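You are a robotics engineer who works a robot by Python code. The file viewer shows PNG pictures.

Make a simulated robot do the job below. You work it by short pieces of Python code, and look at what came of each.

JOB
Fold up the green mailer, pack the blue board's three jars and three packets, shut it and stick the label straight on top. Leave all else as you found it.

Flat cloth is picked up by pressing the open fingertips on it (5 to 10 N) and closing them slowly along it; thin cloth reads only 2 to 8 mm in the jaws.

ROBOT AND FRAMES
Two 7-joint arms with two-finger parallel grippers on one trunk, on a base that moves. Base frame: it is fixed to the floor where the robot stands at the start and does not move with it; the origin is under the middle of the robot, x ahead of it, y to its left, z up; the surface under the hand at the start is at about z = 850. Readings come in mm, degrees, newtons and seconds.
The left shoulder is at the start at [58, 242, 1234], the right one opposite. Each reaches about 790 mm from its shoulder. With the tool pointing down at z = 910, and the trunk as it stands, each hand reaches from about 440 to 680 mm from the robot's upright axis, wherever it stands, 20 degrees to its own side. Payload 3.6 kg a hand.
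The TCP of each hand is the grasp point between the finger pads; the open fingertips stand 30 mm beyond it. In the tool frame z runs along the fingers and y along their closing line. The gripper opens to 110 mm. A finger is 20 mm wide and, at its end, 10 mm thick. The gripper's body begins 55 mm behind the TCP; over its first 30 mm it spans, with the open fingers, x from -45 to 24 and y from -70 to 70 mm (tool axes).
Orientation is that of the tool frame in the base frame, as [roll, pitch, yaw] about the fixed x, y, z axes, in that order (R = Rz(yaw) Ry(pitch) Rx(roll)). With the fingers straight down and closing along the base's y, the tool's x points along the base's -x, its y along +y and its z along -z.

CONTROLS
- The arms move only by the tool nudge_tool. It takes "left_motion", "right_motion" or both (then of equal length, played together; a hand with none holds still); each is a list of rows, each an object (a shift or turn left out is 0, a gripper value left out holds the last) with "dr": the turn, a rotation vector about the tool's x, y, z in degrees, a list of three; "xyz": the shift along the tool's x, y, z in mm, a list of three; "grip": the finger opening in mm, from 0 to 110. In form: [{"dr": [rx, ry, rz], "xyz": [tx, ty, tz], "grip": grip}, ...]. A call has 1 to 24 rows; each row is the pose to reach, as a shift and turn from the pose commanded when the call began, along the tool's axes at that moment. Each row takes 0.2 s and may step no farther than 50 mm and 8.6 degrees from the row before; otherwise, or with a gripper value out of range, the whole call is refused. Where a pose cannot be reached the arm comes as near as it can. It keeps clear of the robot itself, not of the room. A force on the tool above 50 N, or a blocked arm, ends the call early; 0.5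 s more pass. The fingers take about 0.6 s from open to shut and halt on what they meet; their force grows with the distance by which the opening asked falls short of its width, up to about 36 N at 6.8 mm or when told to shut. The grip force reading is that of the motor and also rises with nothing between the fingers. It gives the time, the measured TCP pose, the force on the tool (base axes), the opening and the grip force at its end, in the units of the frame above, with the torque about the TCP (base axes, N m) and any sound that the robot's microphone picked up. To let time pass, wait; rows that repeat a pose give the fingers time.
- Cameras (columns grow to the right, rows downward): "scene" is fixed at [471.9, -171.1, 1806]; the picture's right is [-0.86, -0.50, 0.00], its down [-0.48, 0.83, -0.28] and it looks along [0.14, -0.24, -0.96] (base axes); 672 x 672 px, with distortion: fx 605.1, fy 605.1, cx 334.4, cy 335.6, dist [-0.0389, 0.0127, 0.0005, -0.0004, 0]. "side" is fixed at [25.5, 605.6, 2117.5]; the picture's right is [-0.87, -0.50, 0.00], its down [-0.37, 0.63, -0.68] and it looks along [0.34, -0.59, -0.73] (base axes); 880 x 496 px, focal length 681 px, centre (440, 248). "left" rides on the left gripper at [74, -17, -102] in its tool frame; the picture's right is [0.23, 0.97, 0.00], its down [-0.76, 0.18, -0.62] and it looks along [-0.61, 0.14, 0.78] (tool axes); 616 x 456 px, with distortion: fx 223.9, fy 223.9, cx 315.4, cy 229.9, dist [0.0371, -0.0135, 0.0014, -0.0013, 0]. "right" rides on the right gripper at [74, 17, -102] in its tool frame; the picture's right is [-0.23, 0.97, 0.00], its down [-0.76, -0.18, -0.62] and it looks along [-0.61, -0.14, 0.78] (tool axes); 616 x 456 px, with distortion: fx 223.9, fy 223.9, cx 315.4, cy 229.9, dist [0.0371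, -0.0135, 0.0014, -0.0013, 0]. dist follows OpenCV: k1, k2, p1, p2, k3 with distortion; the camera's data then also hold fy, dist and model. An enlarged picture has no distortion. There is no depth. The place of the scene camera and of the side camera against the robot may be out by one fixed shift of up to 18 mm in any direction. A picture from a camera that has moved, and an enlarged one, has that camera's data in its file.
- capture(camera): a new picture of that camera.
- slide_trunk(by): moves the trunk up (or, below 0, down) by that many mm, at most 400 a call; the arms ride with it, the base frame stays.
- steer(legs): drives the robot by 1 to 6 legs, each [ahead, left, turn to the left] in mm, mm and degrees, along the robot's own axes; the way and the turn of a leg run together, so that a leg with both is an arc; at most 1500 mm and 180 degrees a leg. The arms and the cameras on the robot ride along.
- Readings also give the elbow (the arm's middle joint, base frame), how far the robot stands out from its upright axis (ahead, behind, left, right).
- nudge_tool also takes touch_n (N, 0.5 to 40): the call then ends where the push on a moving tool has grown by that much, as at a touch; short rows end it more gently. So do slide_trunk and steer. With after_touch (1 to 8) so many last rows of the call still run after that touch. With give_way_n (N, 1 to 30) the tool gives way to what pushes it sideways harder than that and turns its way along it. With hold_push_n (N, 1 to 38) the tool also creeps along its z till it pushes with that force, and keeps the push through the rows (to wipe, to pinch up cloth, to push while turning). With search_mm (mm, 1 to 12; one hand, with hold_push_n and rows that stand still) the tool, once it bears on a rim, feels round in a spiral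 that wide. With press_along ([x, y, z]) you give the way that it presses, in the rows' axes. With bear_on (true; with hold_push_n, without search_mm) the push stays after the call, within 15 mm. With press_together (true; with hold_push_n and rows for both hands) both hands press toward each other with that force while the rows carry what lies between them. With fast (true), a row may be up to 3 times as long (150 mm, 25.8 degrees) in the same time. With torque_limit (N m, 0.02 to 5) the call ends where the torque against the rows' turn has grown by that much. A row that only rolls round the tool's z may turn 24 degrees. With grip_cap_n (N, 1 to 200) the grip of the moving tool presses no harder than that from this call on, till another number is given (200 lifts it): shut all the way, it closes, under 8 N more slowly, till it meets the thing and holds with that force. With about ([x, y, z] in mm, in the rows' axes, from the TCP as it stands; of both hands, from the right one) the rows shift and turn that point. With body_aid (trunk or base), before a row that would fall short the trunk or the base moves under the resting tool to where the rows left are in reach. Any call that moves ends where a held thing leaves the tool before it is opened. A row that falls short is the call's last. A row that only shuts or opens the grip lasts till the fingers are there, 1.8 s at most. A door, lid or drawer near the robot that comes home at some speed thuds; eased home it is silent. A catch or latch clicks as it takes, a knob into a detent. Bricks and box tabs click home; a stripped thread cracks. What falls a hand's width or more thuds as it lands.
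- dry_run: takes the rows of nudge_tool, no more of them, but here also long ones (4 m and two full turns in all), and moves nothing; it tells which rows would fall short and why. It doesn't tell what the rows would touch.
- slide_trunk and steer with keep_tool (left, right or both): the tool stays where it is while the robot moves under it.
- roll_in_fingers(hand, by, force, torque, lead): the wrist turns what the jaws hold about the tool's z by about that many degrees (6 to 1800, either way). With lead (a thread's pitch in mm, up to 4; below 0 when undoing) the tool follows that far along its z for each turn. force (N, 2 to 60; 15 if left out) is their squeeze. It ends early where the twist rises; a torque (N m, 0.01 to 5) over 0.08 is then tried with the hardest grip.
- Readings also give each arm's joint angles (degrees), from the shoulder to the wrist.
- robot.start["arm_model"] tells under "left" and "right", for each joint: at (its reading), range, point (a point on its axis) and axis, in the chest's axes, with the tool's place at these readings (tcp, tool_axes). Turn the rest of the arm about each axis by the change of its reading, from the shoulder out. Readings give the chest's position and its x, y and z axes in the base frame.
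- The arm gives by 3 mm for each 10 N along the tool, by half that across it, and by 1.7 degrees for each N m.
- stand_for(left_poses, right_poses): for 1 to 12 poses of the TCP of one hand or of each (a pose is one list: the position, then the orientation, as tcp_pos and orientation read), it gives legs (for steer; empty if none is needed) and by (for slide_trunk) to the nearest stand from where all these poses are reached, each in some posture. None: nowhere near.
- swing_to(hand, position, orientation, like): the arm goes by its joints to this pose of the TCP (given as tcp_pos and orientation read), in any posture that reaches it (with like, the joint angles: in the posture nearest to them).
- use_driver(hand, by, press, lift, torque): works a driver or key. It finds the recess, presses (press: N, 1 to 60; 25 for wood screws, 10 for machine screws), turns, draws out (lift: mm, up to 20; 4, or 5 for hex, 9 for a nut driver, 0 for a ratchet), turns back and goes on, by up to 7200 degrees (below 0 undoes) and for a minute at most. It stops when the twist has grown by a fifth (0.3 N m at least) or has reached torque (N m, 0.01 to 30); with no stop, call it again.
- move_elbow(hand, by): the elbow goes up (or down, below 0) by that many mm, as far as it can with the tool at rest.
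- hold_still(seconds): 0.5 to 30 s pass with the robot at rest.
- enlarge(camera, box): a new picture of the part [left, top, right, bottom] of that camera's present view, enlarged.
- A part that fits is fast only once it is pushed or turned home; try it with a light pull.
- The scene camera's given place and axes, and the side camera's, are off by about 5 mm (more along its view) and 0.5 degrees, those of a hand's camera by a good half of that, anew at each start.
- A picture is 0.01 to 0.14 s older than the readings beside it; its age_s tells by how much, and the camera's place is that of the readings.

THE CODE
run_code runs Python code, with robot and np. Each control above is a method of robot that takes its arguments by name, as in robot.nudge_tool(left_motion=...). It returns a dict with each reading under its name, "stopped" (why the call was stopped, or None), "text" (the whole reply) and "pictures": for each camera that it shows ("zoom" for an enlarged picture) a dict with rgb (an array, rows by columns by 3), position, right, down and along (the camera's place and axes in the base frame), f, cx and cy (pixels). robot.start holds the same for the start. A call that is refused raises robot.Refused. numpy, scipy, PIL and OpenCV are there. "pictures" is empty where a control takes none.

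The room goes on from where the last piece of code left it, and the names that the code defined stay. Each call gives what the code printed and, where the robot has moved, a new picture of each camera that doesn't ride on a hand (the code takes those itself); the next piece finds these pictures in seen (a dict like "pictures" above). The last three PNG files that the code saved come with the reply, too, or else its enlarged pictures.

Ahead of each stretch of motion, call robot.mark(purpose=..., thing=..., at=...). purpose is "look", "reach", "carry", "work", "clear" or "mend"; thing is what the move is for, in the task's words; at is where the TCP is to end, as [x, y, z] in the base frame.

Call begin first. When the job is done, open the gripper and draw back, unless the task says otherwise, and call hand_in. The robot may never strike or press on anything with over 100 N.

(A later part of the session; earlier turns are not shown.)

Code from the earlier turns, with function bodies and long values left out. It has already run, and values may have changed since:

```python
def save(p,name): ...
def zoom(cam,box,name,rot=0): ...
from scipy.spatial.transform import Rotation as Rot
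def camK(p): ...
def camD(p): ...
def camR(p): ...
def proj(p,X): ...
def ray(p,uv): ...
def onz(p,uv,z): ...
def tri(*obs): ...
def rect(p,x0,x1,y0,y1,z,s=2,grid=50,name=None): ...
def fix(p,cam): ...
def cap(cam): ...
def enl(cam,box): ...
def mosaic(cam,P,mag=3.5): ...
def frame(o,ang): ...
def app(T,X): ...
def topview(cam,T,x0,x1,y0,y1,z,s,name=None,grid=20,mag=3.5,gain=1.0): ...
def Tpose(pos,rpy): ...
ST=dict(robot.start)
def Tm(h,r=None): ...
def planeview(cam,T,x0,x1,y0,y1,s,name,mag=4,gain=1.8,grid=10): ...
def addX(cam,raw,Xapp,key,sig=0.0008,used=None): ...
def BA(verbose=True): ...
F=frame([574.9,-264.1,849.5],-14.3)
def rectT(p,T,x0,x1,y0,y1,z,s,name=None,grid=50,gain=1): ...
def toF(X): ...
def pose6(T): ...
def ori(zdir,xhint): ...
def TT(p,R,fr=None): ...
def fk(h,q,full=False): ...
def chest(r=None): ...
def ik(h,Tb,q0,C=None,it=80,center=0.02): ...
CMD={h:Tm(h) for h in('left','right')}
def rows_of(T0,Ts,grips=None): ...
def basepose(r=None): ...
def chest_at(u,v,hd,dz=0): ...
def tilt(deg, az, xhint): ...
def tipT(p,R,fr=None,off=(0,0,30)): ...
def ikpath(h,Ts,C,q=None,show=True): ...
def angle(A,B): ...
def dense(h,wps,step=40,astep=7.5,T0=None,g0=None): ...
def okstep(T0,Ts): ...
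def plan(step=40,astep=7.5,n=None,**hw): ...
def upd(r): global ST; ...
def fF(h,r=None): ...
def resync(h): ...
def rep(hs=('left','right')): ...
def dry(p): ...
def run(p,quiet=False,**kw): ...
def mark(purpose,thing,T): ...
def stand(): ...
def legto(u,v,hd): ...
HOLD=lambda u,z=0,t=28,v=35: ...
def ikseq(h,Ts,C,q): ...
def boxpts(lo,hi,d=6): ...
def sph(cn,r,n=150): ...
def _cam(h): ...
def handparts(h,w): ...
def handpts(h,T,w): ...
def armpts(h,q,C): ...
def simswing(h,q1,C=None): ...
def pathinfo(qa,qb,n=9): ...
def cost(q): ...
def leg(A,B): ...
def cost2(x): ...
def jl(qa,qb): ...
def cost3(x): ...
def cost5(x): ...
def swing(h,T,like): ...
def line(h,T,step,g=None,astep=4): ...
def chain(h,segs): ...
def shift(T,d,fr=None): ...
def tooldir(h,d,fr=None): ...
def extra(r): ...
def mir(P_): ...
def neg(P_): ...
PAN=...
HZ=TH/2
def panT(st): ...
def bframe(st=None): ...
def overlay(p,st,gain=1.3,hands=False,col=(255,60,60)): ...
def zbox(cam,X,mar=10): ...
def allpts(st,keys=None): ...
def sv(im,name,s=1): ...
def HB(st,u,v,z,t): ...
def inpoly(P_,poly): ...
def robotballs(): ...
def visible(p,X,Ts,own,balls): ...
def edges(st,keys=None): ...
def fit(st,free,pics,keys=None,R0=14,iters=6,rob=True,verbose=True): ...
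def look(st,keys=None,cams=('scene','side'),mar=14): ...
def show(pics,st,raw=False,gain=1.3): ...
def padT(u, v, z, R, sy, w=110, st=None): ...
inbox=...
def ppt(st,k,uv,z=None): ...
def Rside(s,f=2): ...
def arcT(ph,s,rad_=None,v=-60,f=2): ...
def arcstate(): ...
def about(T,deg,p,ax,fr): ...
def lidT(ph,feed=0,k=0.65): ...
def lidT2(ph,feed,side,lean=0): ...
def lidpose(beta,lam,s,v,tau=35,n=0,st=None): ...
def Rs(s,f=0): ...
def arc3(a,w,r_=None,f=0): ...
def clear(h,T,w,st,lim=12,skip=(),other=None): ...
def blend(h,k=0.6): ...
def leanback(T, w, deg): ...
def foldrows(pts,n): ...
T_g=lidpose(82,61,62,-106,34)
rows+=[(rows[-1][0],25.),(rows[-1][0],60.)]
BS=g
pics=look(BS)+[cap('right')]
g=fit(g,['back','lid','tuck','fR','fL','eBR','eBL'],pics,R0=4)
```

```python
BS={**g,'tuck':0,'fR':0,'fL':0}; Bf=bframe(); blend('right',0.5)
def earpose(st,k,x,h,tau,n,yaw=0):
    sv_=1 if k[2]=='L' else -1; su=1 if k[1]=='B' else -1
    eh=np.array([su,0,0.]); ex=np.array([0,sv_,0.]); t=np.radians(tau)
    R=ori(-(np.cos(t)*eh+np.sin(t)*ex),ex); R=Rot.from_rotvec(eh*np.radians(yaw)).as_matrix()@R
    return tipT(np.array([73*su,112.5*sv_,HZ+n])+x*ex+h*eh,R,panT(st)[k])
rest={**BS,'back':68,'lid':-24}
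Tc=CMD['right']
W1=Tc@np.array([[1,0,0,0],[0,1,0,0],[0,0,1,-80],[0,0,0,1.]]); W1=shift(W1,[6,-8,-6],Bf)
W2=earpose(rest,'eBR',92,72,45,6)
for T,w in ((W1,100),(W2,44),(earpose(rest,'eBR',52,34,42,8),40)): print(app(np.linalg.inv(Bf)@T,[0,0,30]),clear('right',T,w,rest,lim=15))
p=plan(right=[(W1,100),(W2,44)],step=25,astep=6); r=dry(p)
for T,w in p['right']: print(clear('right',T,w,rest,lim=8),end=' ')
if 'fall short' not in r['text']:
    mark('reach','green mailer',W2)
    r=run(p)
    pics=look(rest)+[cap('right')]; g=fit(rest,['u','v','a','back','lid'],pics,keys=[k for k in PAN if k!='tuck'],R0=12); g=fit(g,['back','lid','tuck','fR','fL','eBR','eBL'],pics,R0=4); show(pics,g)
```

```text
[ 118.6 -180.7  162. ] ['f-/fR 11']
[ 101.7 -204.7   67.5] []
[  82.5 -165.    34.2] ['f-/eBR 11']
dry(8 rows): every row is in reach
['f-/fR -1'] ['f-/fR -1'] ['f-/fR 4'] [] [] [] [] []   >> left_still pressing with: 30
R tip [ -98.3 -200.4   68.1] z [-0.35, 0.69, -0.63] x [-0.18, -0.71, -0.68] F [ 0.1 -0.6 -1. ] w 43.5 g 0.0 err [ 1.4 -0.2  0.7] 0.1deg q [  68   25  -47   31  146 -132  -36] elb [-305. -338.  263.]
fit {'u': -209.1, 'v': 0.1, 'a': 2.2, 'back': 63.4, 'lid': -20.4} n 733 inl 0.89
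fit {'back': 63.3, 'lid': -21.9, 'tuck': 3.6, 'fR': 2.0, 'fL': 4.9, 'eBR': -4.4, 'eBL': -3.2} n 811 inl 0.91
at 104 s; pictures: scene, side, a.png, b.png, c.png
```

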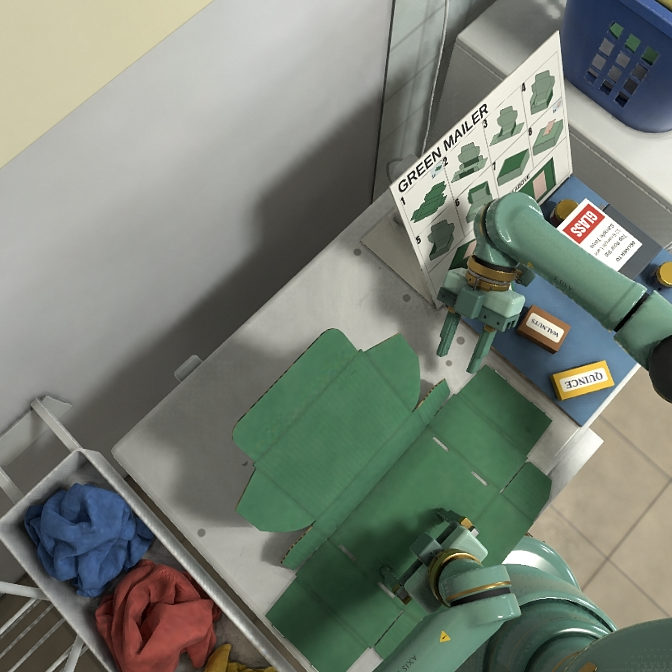

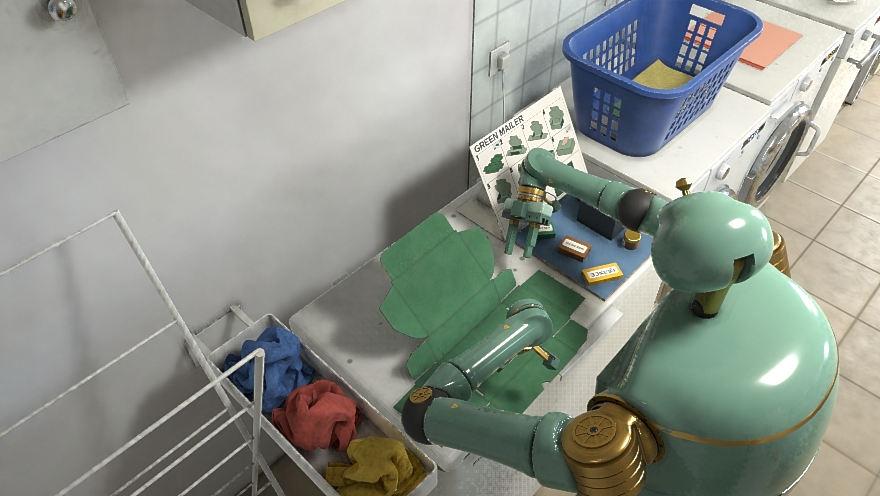

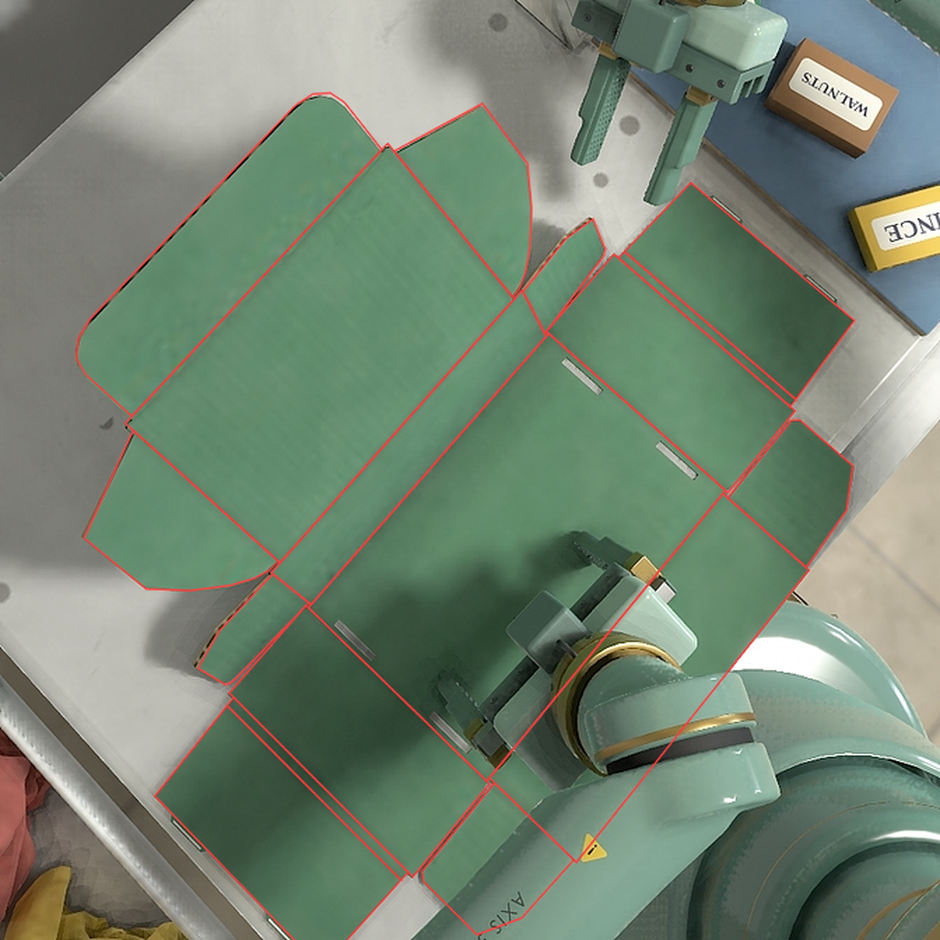

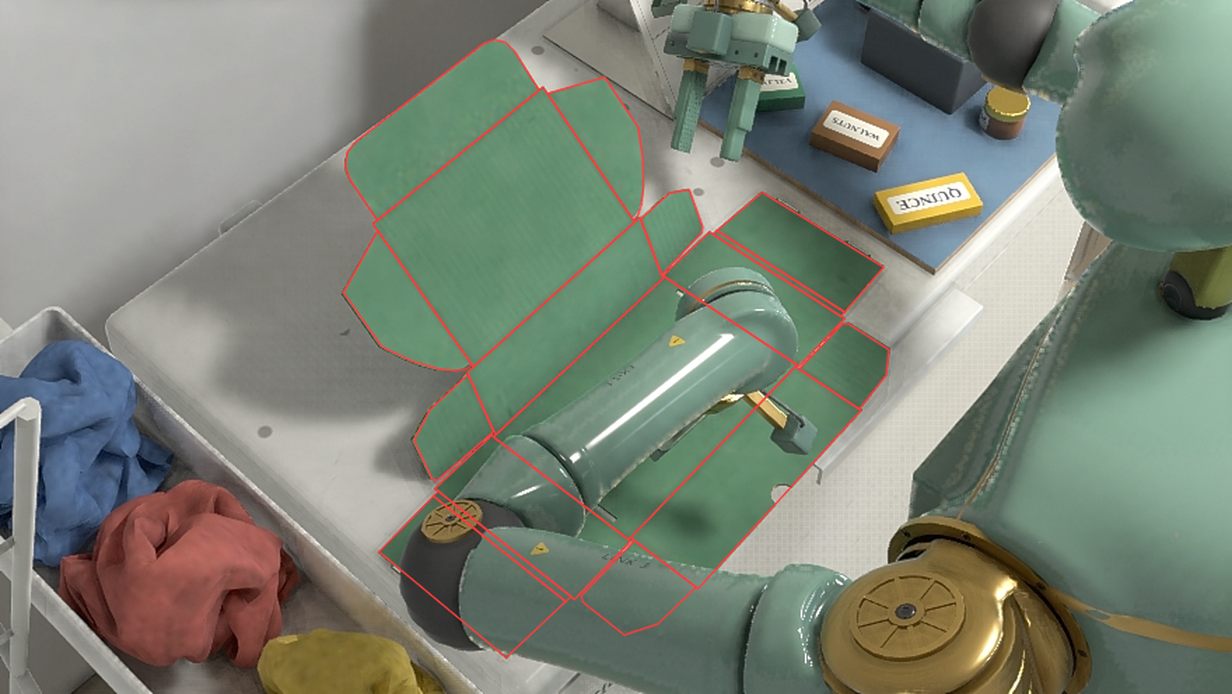

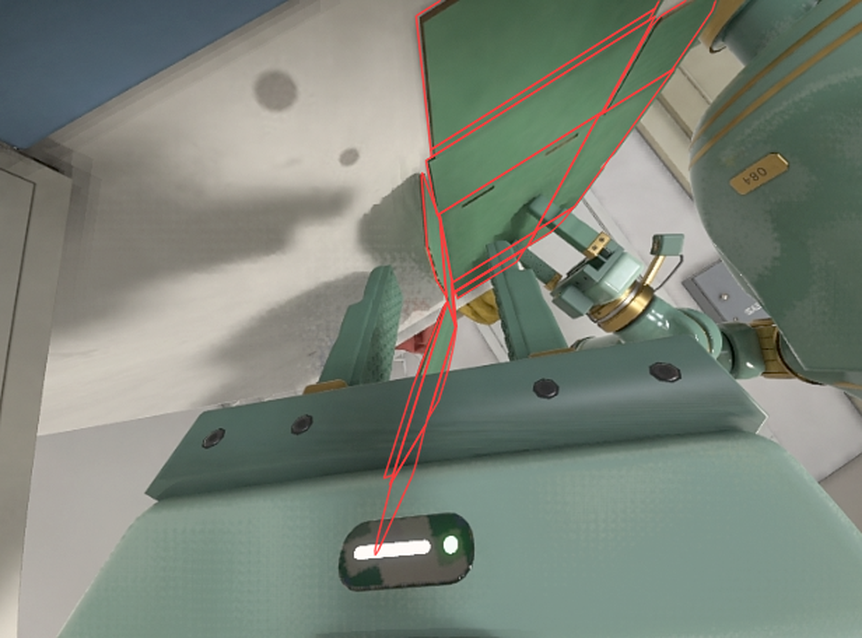

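```python
BS={**g,'tuck':0,'fR':0,'fL':0}; Bf=bframe(); blend('right',0.5)
way=[(-4,64,56,36,42,40,7),(20,69,53,35,38,34,None),(50,70,50,29,25,30,None),(78,67,47,16,9,26,None),(98,64,46,4,0,22,None)]
wps=[]
for e,b,x,h,t,w,n in way:
    s_={**BS,'eBR':e,'back':b}; T=earpose(s_,'eBR',x,h,t,w/2-1.2 if n is None else n); wps.append((T,w))
    print(e,app(np.linalg.inv(Bf)@T,[0,0,30]),clear('right',T,w,s_,lim=12))
p=plan(right=wps,step=18,astep=6.5); r=dry(p)
fin={**BS,'eBR':98,'back':89}; T=earpose(fin,'eBR',46,2,0,0); print(clear('right',T,2,fin,lim=12)); dry({'right':[wps[2],wps[-1],(T,2)]})
```

```text
-4 [  86.  -168.9   35.1] ['f-/eBR 12']
20 [  54.8 -156.9   45.9] ['f-/eBR 0']
50 [  38.6 -134.1   44.8] ['f-/eBR 0']
78 [  34.7 -110.7   35. ] ['f-/eBR 0']
98 [ 35.  -96.4  24.4] ['f-/eBR -0', 'body/lid 7', 'body/fR 9']
dry(21 rows): every row is in reach
['f+/base 1', 'f+/eBR -0', 'f+/oR 8', 'f-/base 2', 'f-/eBR -0', 'f-/oR 1', 'body/lid 7', 'body/fR 8', 'other 20']
dry(3 rows): every row is in reach
at 104 s; pictures: scene, side
```

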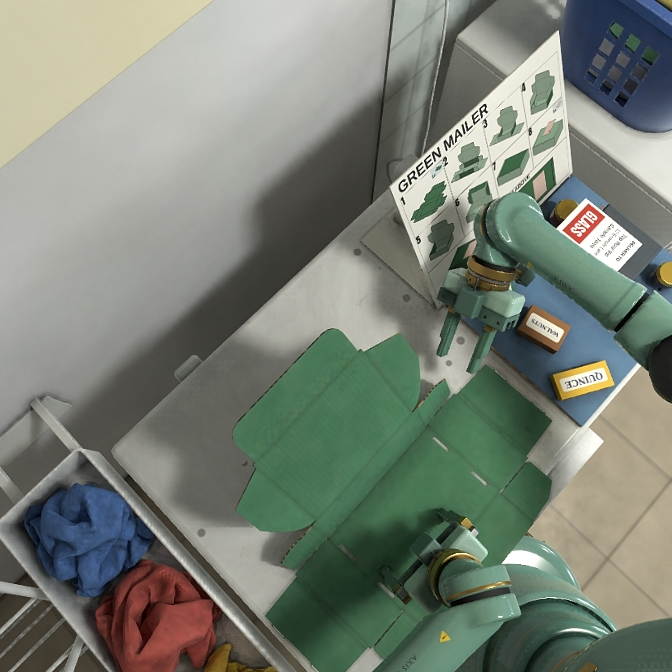

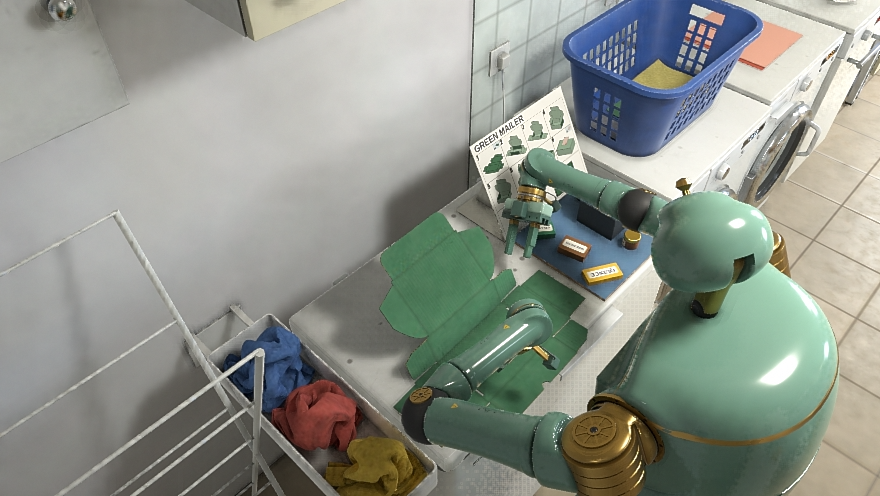

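```python
s_={**BS,'eBR':97,'back':64}; wps[-1]=(earpose(s_,'eBR',47,4,3,9.8),22)
p=plan(right=wps,step=18,astep=6.5)
mark('work','green mailer',wps[-1][0])
r=run(p); rep(['left'])
pics=look({**s_},keys=['base','back','eBR','eBL','oR','fR'])+[cap('right')]; g=fit(s_,['u','v','a','back','lid','eBR'],pics,R0=10); show(pics,g)
print(app(np.linalg.inv(panT(g)['eBR'])@Tm('right'),[[0,0,30],[0,0,-30]])-[73,-112.5,HZ])
```

```text
>> left_still pressing with: 30
R tip [-172.4  -94.9   25. ] z [-0.39, -0.02, -0.92] x [-0.92, 0.09, 0.39] F [0.5 0.  0.4] w 22.6 g 0.2 err [-1.   0.5  0.1] 0.3deg q [  76   18  -85   67  130 -119   96] elb [-282. -291.  281.]
L tip [-239.8   30.4    5.8] z [0.31, -0.0, -0.95] x [-0.95, 0.02, -0.31] F [-2.9  0.2 28.9] w 110.1 g 0.0 err [-3.9  1.3  9.8] 0.4deg q [  70   16  -95  108   78 -105  126] elb [-319.  319.  247.]
fit {'u': -208.8, 'v': -0.0, 'a': 2.2, 'back': 68.3, 'lid': -22.7, 'eBR': 98.7} n 459 inl 0.93
[[  7.  -48.1   9.1]
 [ 67.  -46.8   9.4]]
at 108 s; pictures: scene, side, a.png, b.png, c.png
```

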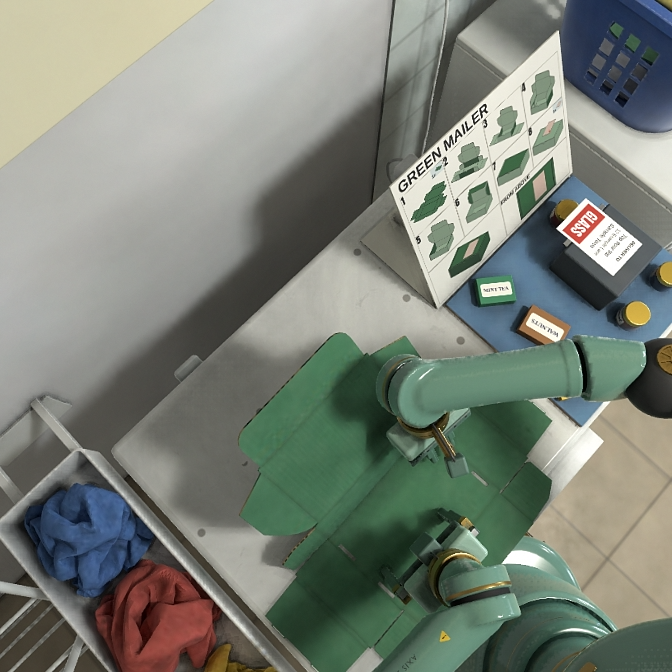

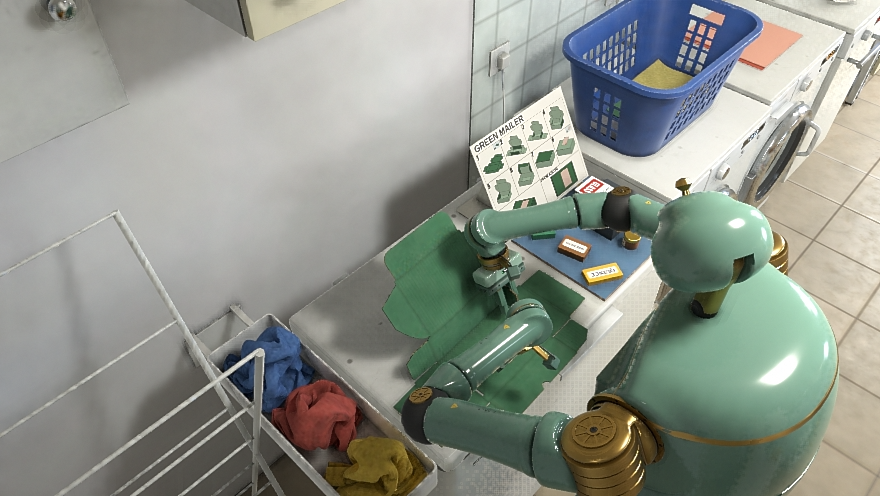

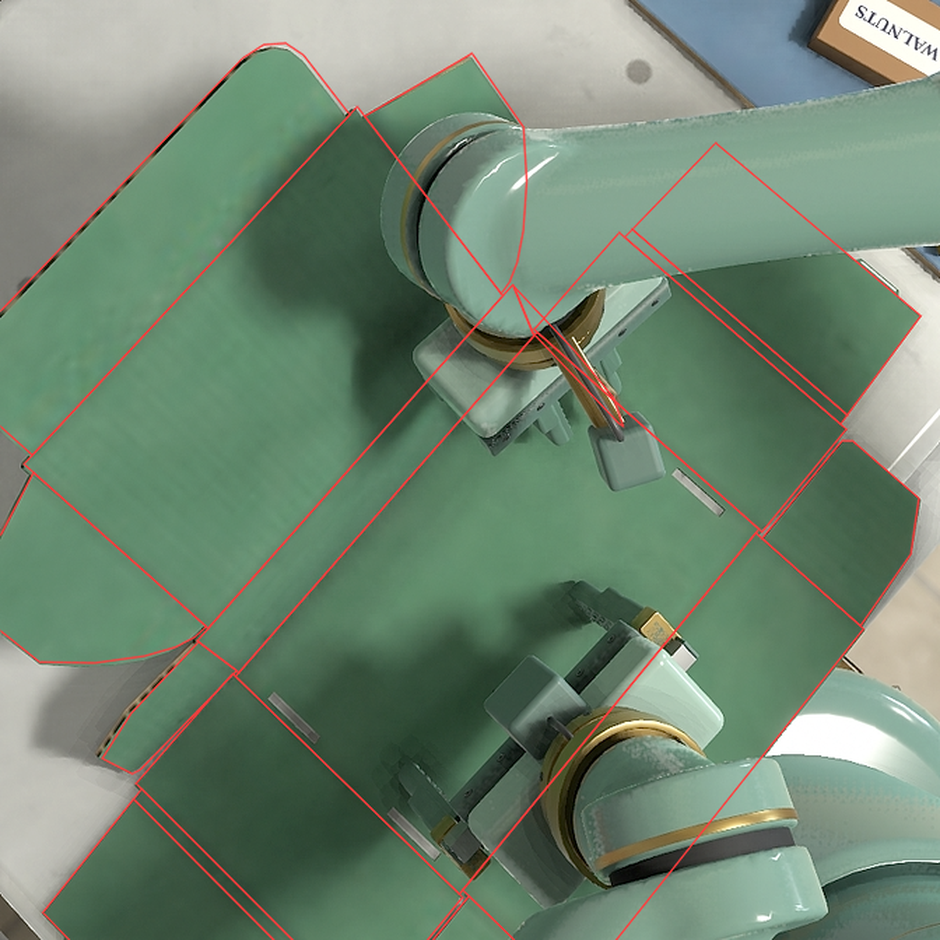

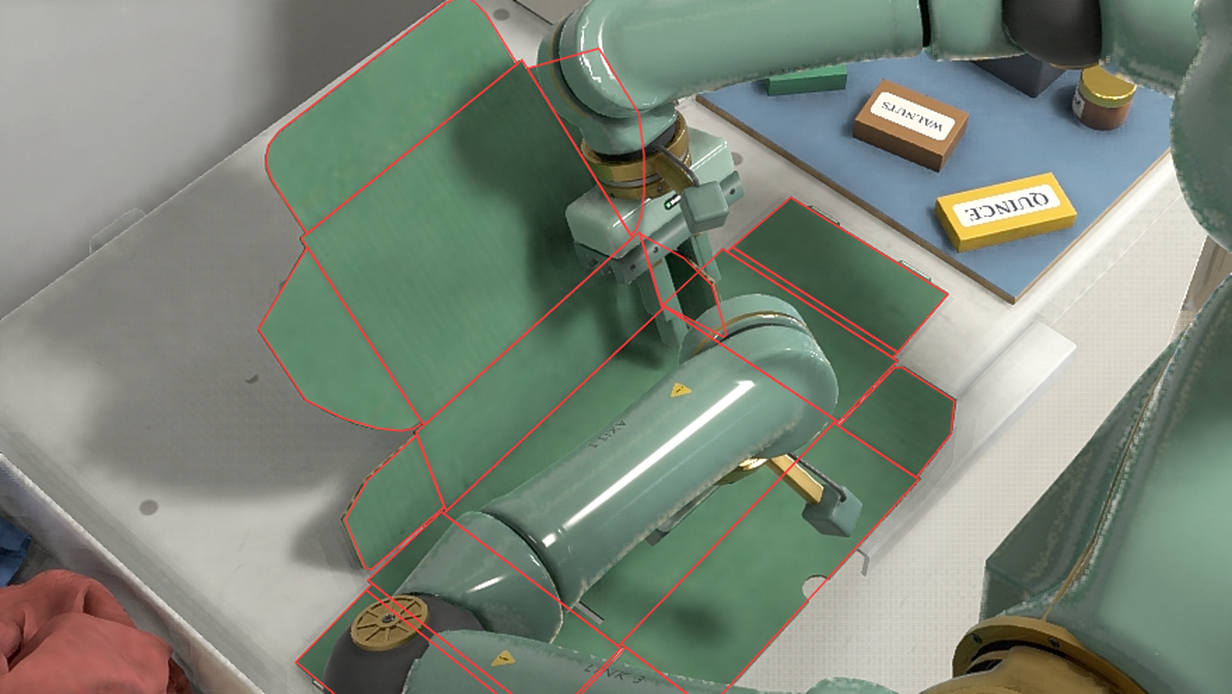

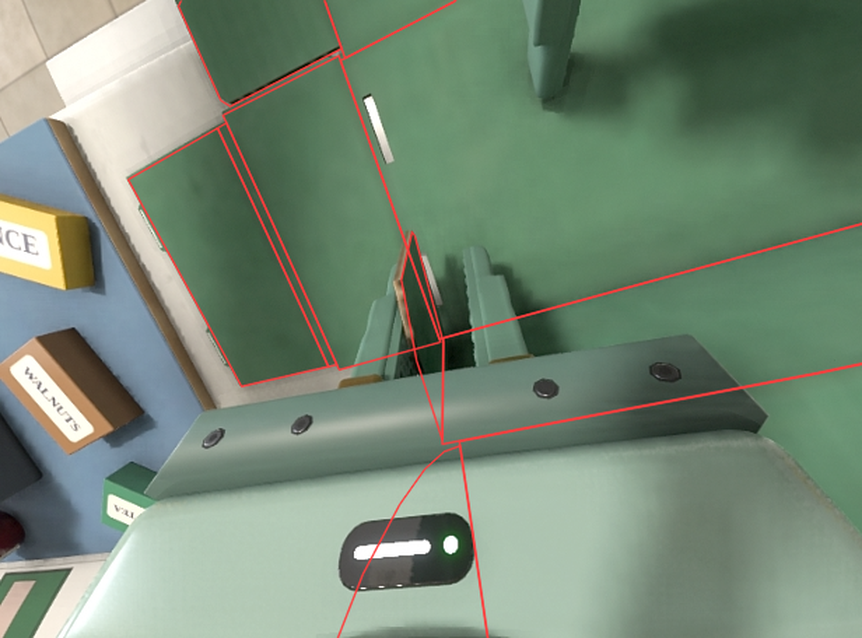

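```python
BS=g; Bf=bframe(); blend('right',0.5)
T1=earpose(BS,'eBR',47,0.2,2,9.5); T2=earpose({**BS,'eBR':96},'eBR',47,0.2,2,0)
mark('work','green mailer',earpose({**BS,'eBR':96,'back':88},'eBR',47,0.2,2,0))
rows=chain('right',[(T1,3.5),(T2,4,0)]); rows+=[rows[-1]]
r=run({'right':rows})
pics=look(BS,keys=['base','back','eBR','eBL','oR','fR'])+[cap('right')]; g=fit({**BS,'eBR':96},['back','lid','eBR'],pics,R0=6)
print(app(np.linalg.inv(panT(g)['eBR'])@Tm('right'),[[0,0,30],[0,0,-30]])-[73,-112.5,HZ])
d=86-g['back']; rows=[(about(T2,d*k/7,[73,0,HZ],[0,-1,0],Bf),None) for k in range(1,8)]
print(app(np.linalg.inv(Bf)@rows[-1][0],[[10,6,30],[-10,6,30],[10,-6,30]]))
r=run({'right':rows}); print(ST['right_torque'])
g={**g,'back':86}; pics=look(g)+[cap('right')]; g=fit(g,['u','v','a','back','lid','eBR'],pics,R0=6); show(pics[:2],g); print(inbox('right',[[10,6,30],[-10,6,30]],g))
```

```text
>> left_still pressing with: 30
R tip [-174.5 -103.1   18.3] z [-0.34, -0.02, -0.94] x [-0.94, 0.06, 0.34] F [ 1.8  2.6 -0.1] w 2.3 g 36.3 err [ 0.6  3.4 -0.6] 0.4deg q [  75   22  -85   73  126 -116   95] elb [-288. -312.  274.]
fit {'back': 67.8, 'lid': -23.1, 'eBR': 99.1} n 451 inl 0.87
[[ -0.5 -46.6   0.8]
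 [ 59.4 -49.2   0.8]]
[[  17.  -100.6    4.7]
 [  36.9 -102.7    4.2]
 [  15.8 -112.5    4.7]]
  >> left_still pressing with: 30
R tip [-176.9 -105.6    3.6] z [-0.02, -0.0, -1.0] x [-1.0, 0.06, 0.02] F [ 3.9  3.8 -0.5] w 2.3 g 35.6 err [ 1.2  0.8 -0.8] 0.6deg q [  70   30  -84   94  100 -103  102] elb [-315. -355.  262.]
[-0.05, -0.04, 0.24]
fit {'u': -208.8, 'v': 1.1, 'a': 2.3, 'back': 84.9, 'lid': -21.2, 'eBR': 96.7} n 503 inl 0.87
[[  18.3 -101.     3.8]
 [  38.2 -103.     3.4]]
at 112 s; pictures: scene, side, a.png, b.png
```

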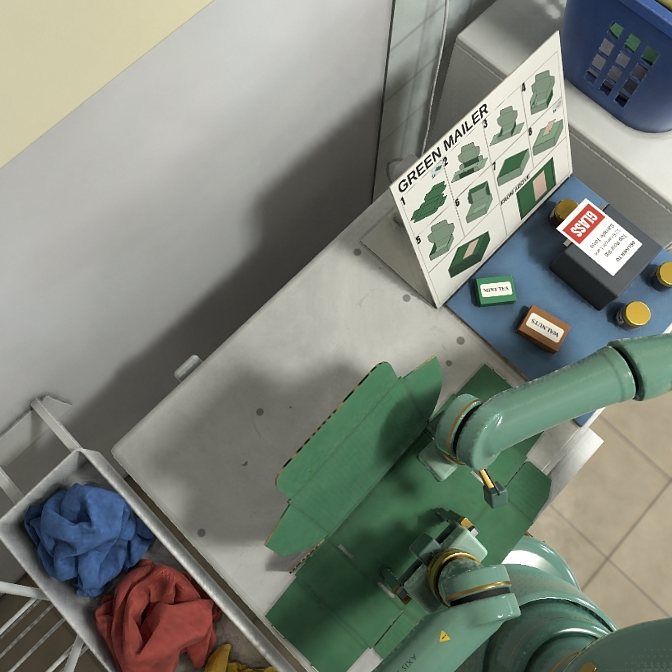

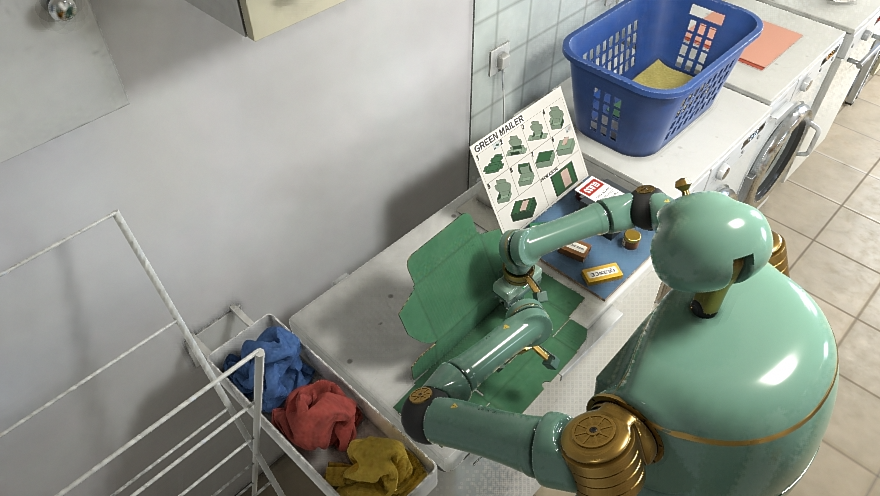

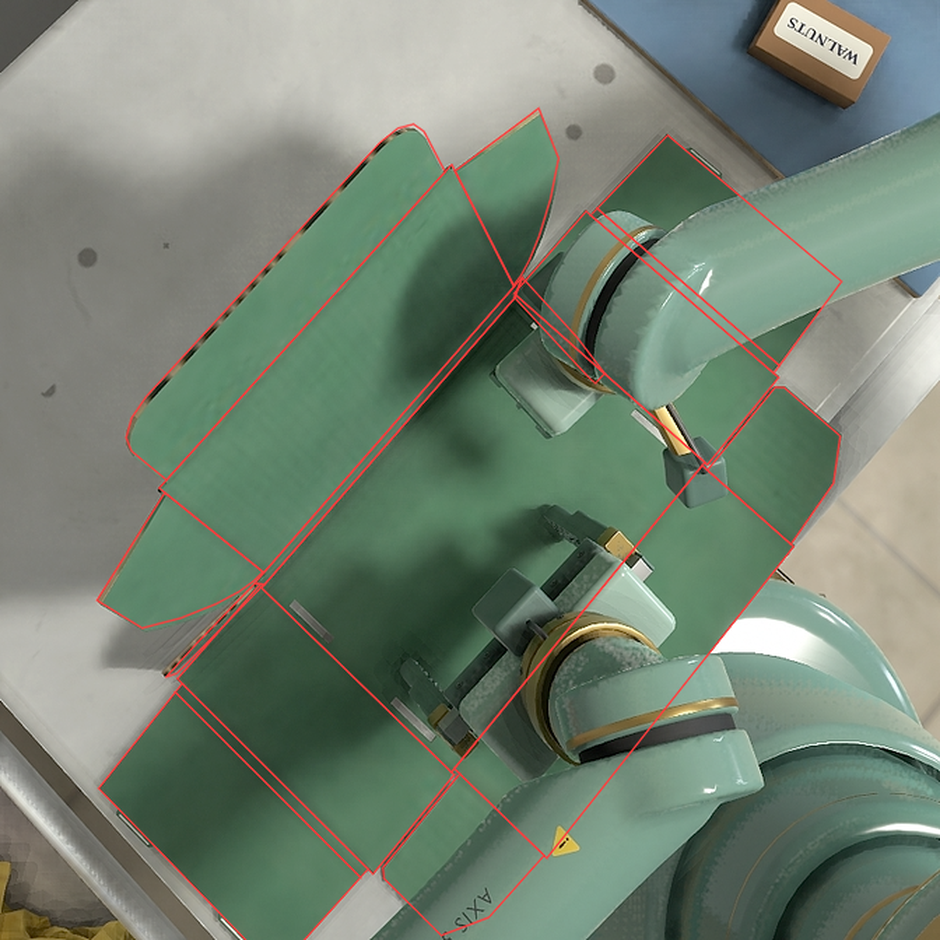

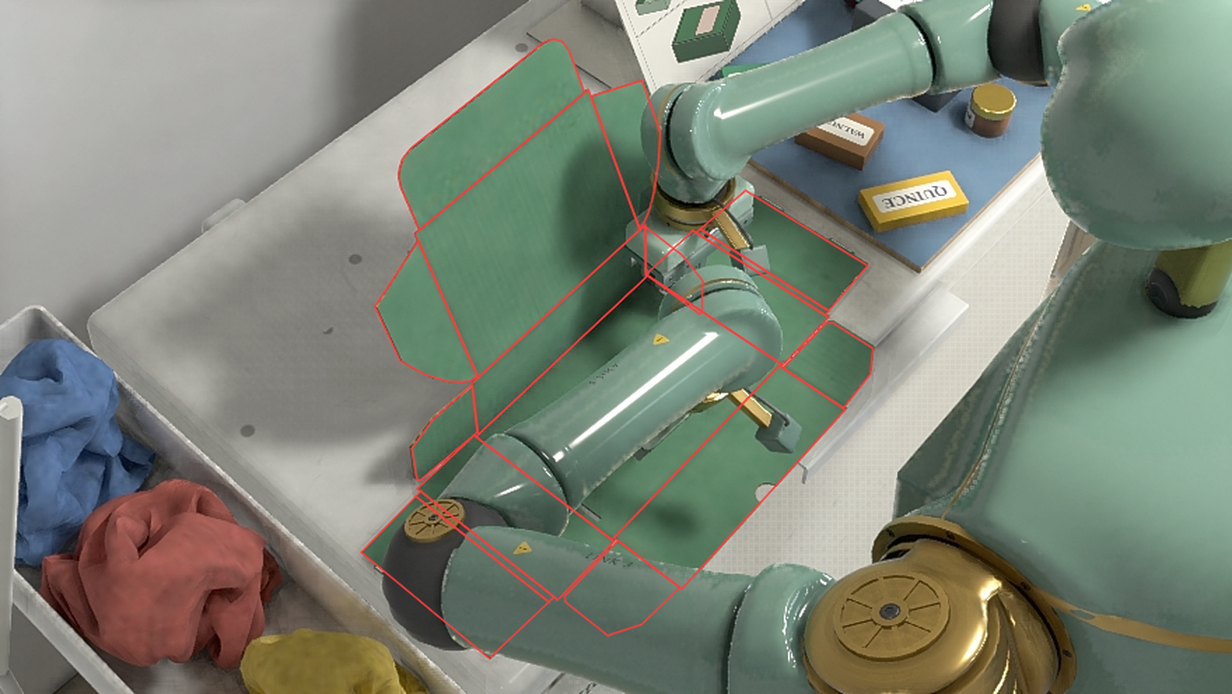

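```python
BS=g; Bf=bframe()
T0=CMD['right']; T1=shift(about(T0,2.6,[73,0,HZ],[0,-1,0],Bf),[0.4,0.5,-1.5],Bf)
rows=line('right',T1,1.5); rows+=[rows[-1]]*3
mark('work','green mailer',T1)
r=run({'right':rows},hold_push_n=18,press_along=tooldir('right',[0,0,-1]),bear_on=True); print(ST['right_torque']); rep(['left'])
g={**g,'back':87}; pics=look(g)+[cap('right')]; g=fit(g,['u','v','a','back','lid','eBR'],pics,R0=5); print(inbox('right',[[10,6,30],[-10,6,30]],g))
save(zbox('scene',allpts(g,['eBL','oL']),10),'a.png'); save(cap('right'),'b.png')
topview('scene',F,-330,-90,200,320,2,4,'c.png',grid=10,mag=4)
```

```text
>> left_mean force: [-0.66, 0.48, 29.32] ; left_still pressing with: 30 ; right_mean force: [2.28, -1.29, 19.48] ; right_still pressing with: 18
R tip [-176.8 -105.1    2.4] z [-0.0, -0.01, -1.0] x [-1.0, 0.06, 0.0] F [ 3.1  0.1 17.1] w 2.3 g 35.9 err [0.5 0.  5.1] 0.0deg q [  70   30  -84   95   99 -102  102] elb [-312. -354.  262.]
[0.14, 1.04, -0.02]
L tip [-239.7   30.7    5.8] z [0.31, -0.0, -0.95] x [-0.95, 0.01, -0.31] F [-1.7  0.6 29.5] w 109.8 g 0.1 err [-3.7  1.5  9.8] 0.2deg q [  70   16  -95  108   78 -106  126] elb [-321.  316.  249.]
fit {'u': -209.0, 'v': 1.2, 'a': 2.3, 'back': 86.1, 'lid': -20.9, 'eBR': 97.3} n 512 inl 0.85
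[[  18.6 -100.5    2.4]
 [  38.5 -102.6    2.3]]
at 113 s; pictures: scene, side, a.png, b.png, c.png
```

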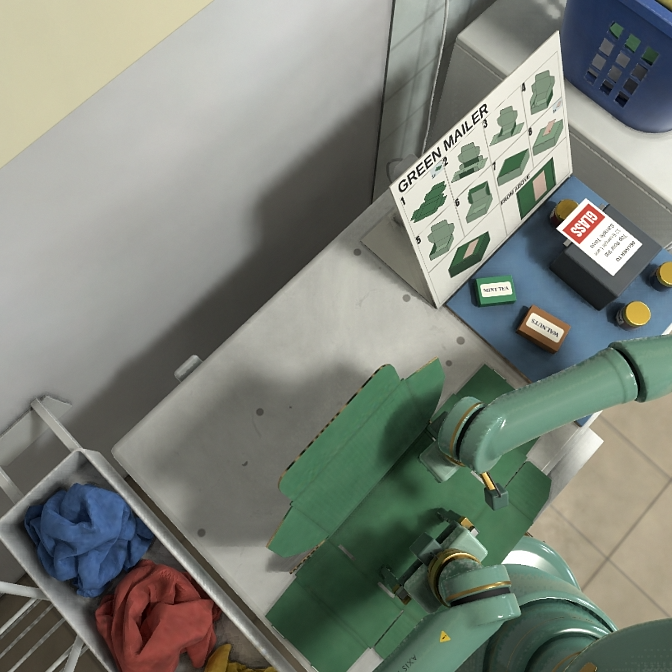

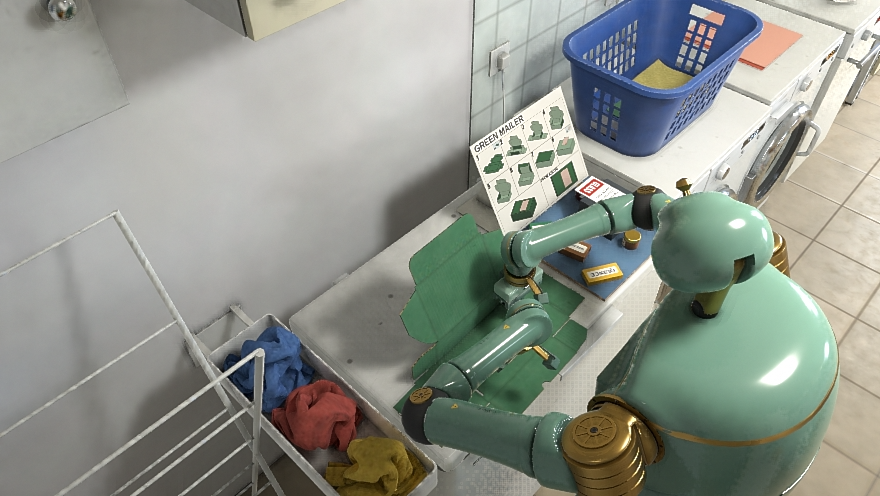

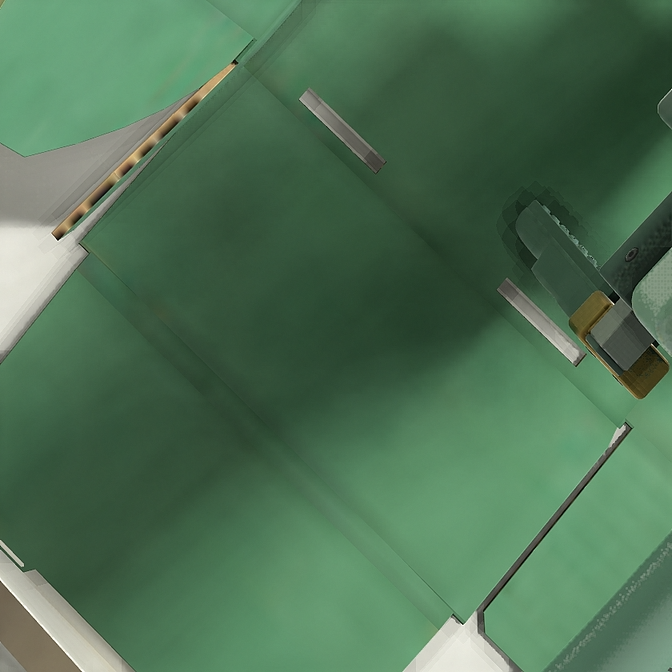

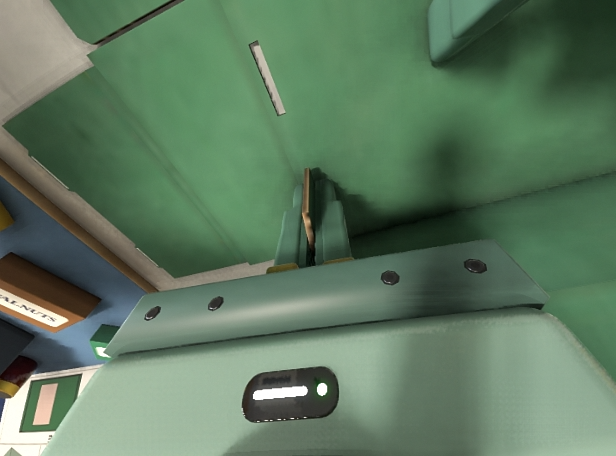

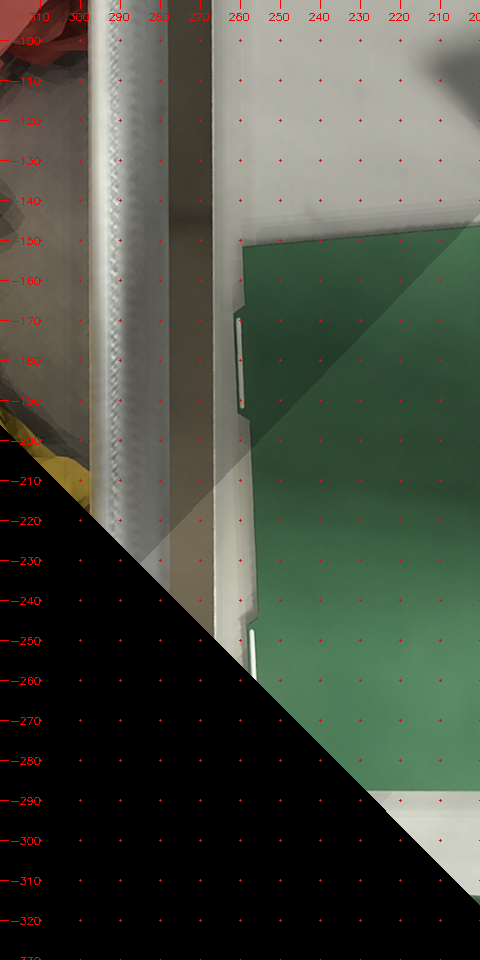

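```python
BS=g; Bf=bframe()
CMD['left']=shift(Tm('left'),[0.5,0,-9])
def RL(lean=0,side=0): # left hand, y along u, camera to the left; lean: top toward robot; side: top toward left
    return Rot.from_rotvec([-np.radians(side),0,0]).as_matrix()@tilt(lean,180,[0,1,0])
print(RL().T)
def fwT(u,z,lean=0,side=5,v=32): return tipT([u,v,z],RL(lean,side),Bf,off=(0,10,30))
pre=fwT(-144.5,-15,4)
def fwpose(ph,pl=3.5):
    c_,s_=np.cos(np.radians(ph)),np.sin(np.radians(ph))
    ua,za=-73-68.2*c_-1.2*s_+pl, 68.2*s_-15
    ub,zb=-73-57*c_-1.2*s_, HZ+57*s_-1.2*c_
    k=np.clip((ph-65)/30,0,1)
    return fwT(ua+(ub-ua)*k,za+(zb-za)*k,np.interp(ph,[0,70,100],[4,4,0]))
Lup=shift(Tm('left'),[0,0,16])
wps=[(Lup,100),(tipT([-110,34,38],tilt(8,180,[-1,0.9,0]),Bf),30),(fwT(-148,18,4),0),(pre,0)]
p=plan(left=wps,step=28); dry(p)
for T,w in p['left']: print(clear('left',T,w,BS,lim=6),end=' ')
dry({'left':[(wps[1][0],30),(pre,0)]+[(fwpose(a),0) for a in range(0,150,12)]})
for a in (0,60,90,120,146): print(a,clear('left',fwpose(a),0,{**BS,'front':a},lim=8))
```

```text
[[ 0.  1.  0.]
 [ 1.  0.  0.]
 [ 0.  0. -1.]]
dry(14 rows): every row is in reach
['other 19'] ['other 18'] ['other 17'] ['other 33'] [] [] [] [] [] [] [] [] [] ['f+/front 3'] dry(15 rows): every row is in reach
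0 ['f+/front -1', 'f-/front 7']
60 ['f+/front -1', 'f-/front 8']
90 ['f+/front -1']
120 ['f+/front 0']
146 ['f+/front 0', 'f-/front 5']
at 113 s; pictures: scene, side
```

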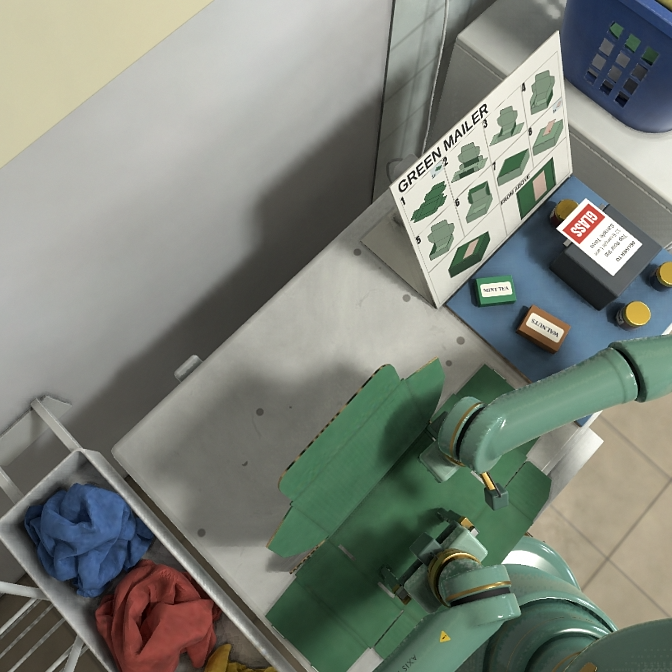

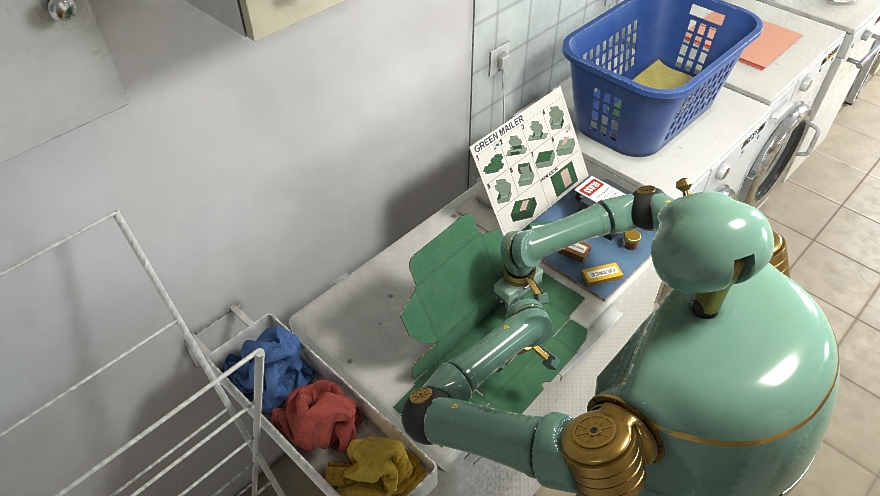

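```python
mark('reach','green mailer',pre)
p=plan(left=[(shift(Tm('left'),[0,0,16]),100),(tipT([-105,36,40],tilt(8,180,[-1,0.9,0]),Bf),30),(fwT(-150,22,4),0)],step=28)
r=run(p); resync('left'); rep(['right'])
pics=look(BS)+[cap('left')]; g=fit(BS,['u','v','a','back','lid'],pics,R0=5); fit(g,['u','v'],pics[2:],R0=6); show(pics[1:],g)
```

```text
>> right_still pressing with: 18
L tip [-369.2   27.5   17.9] z [0.07, -0.09, -0.99] x [-0.05, 0.99, -0.09] F [-0.4 -0.1  0.1] w 0.1 g 28.0 err [ 1.2  0.9 -3.4] 0.8deg q [  69   18  -98  126   89 -107   54] elb [-326.  331.  242.]
R tip [-176.8 -105.1    2.5] z [-0.0, -0.01, -1.0] x [-1.0, 0.06, 0.0] F [-2.  -1.2 18. ] w 2.3 g 35.3 err [0.5 0.  5.2] 0.0deg q [  70   30  -84   95   99 -102  102] elb [-311. -357.  261.]
fit {'u': -208.8, 'v': 1.4, 'a': 2.4, 'back': 86.6, 'lid': -22.0} n 518 inl 0.94
fit {'u': -209.3, 'v': 18.5} n 48 inl 1.00
at 116 s; pictures: scene, side, a.png, b.png
```

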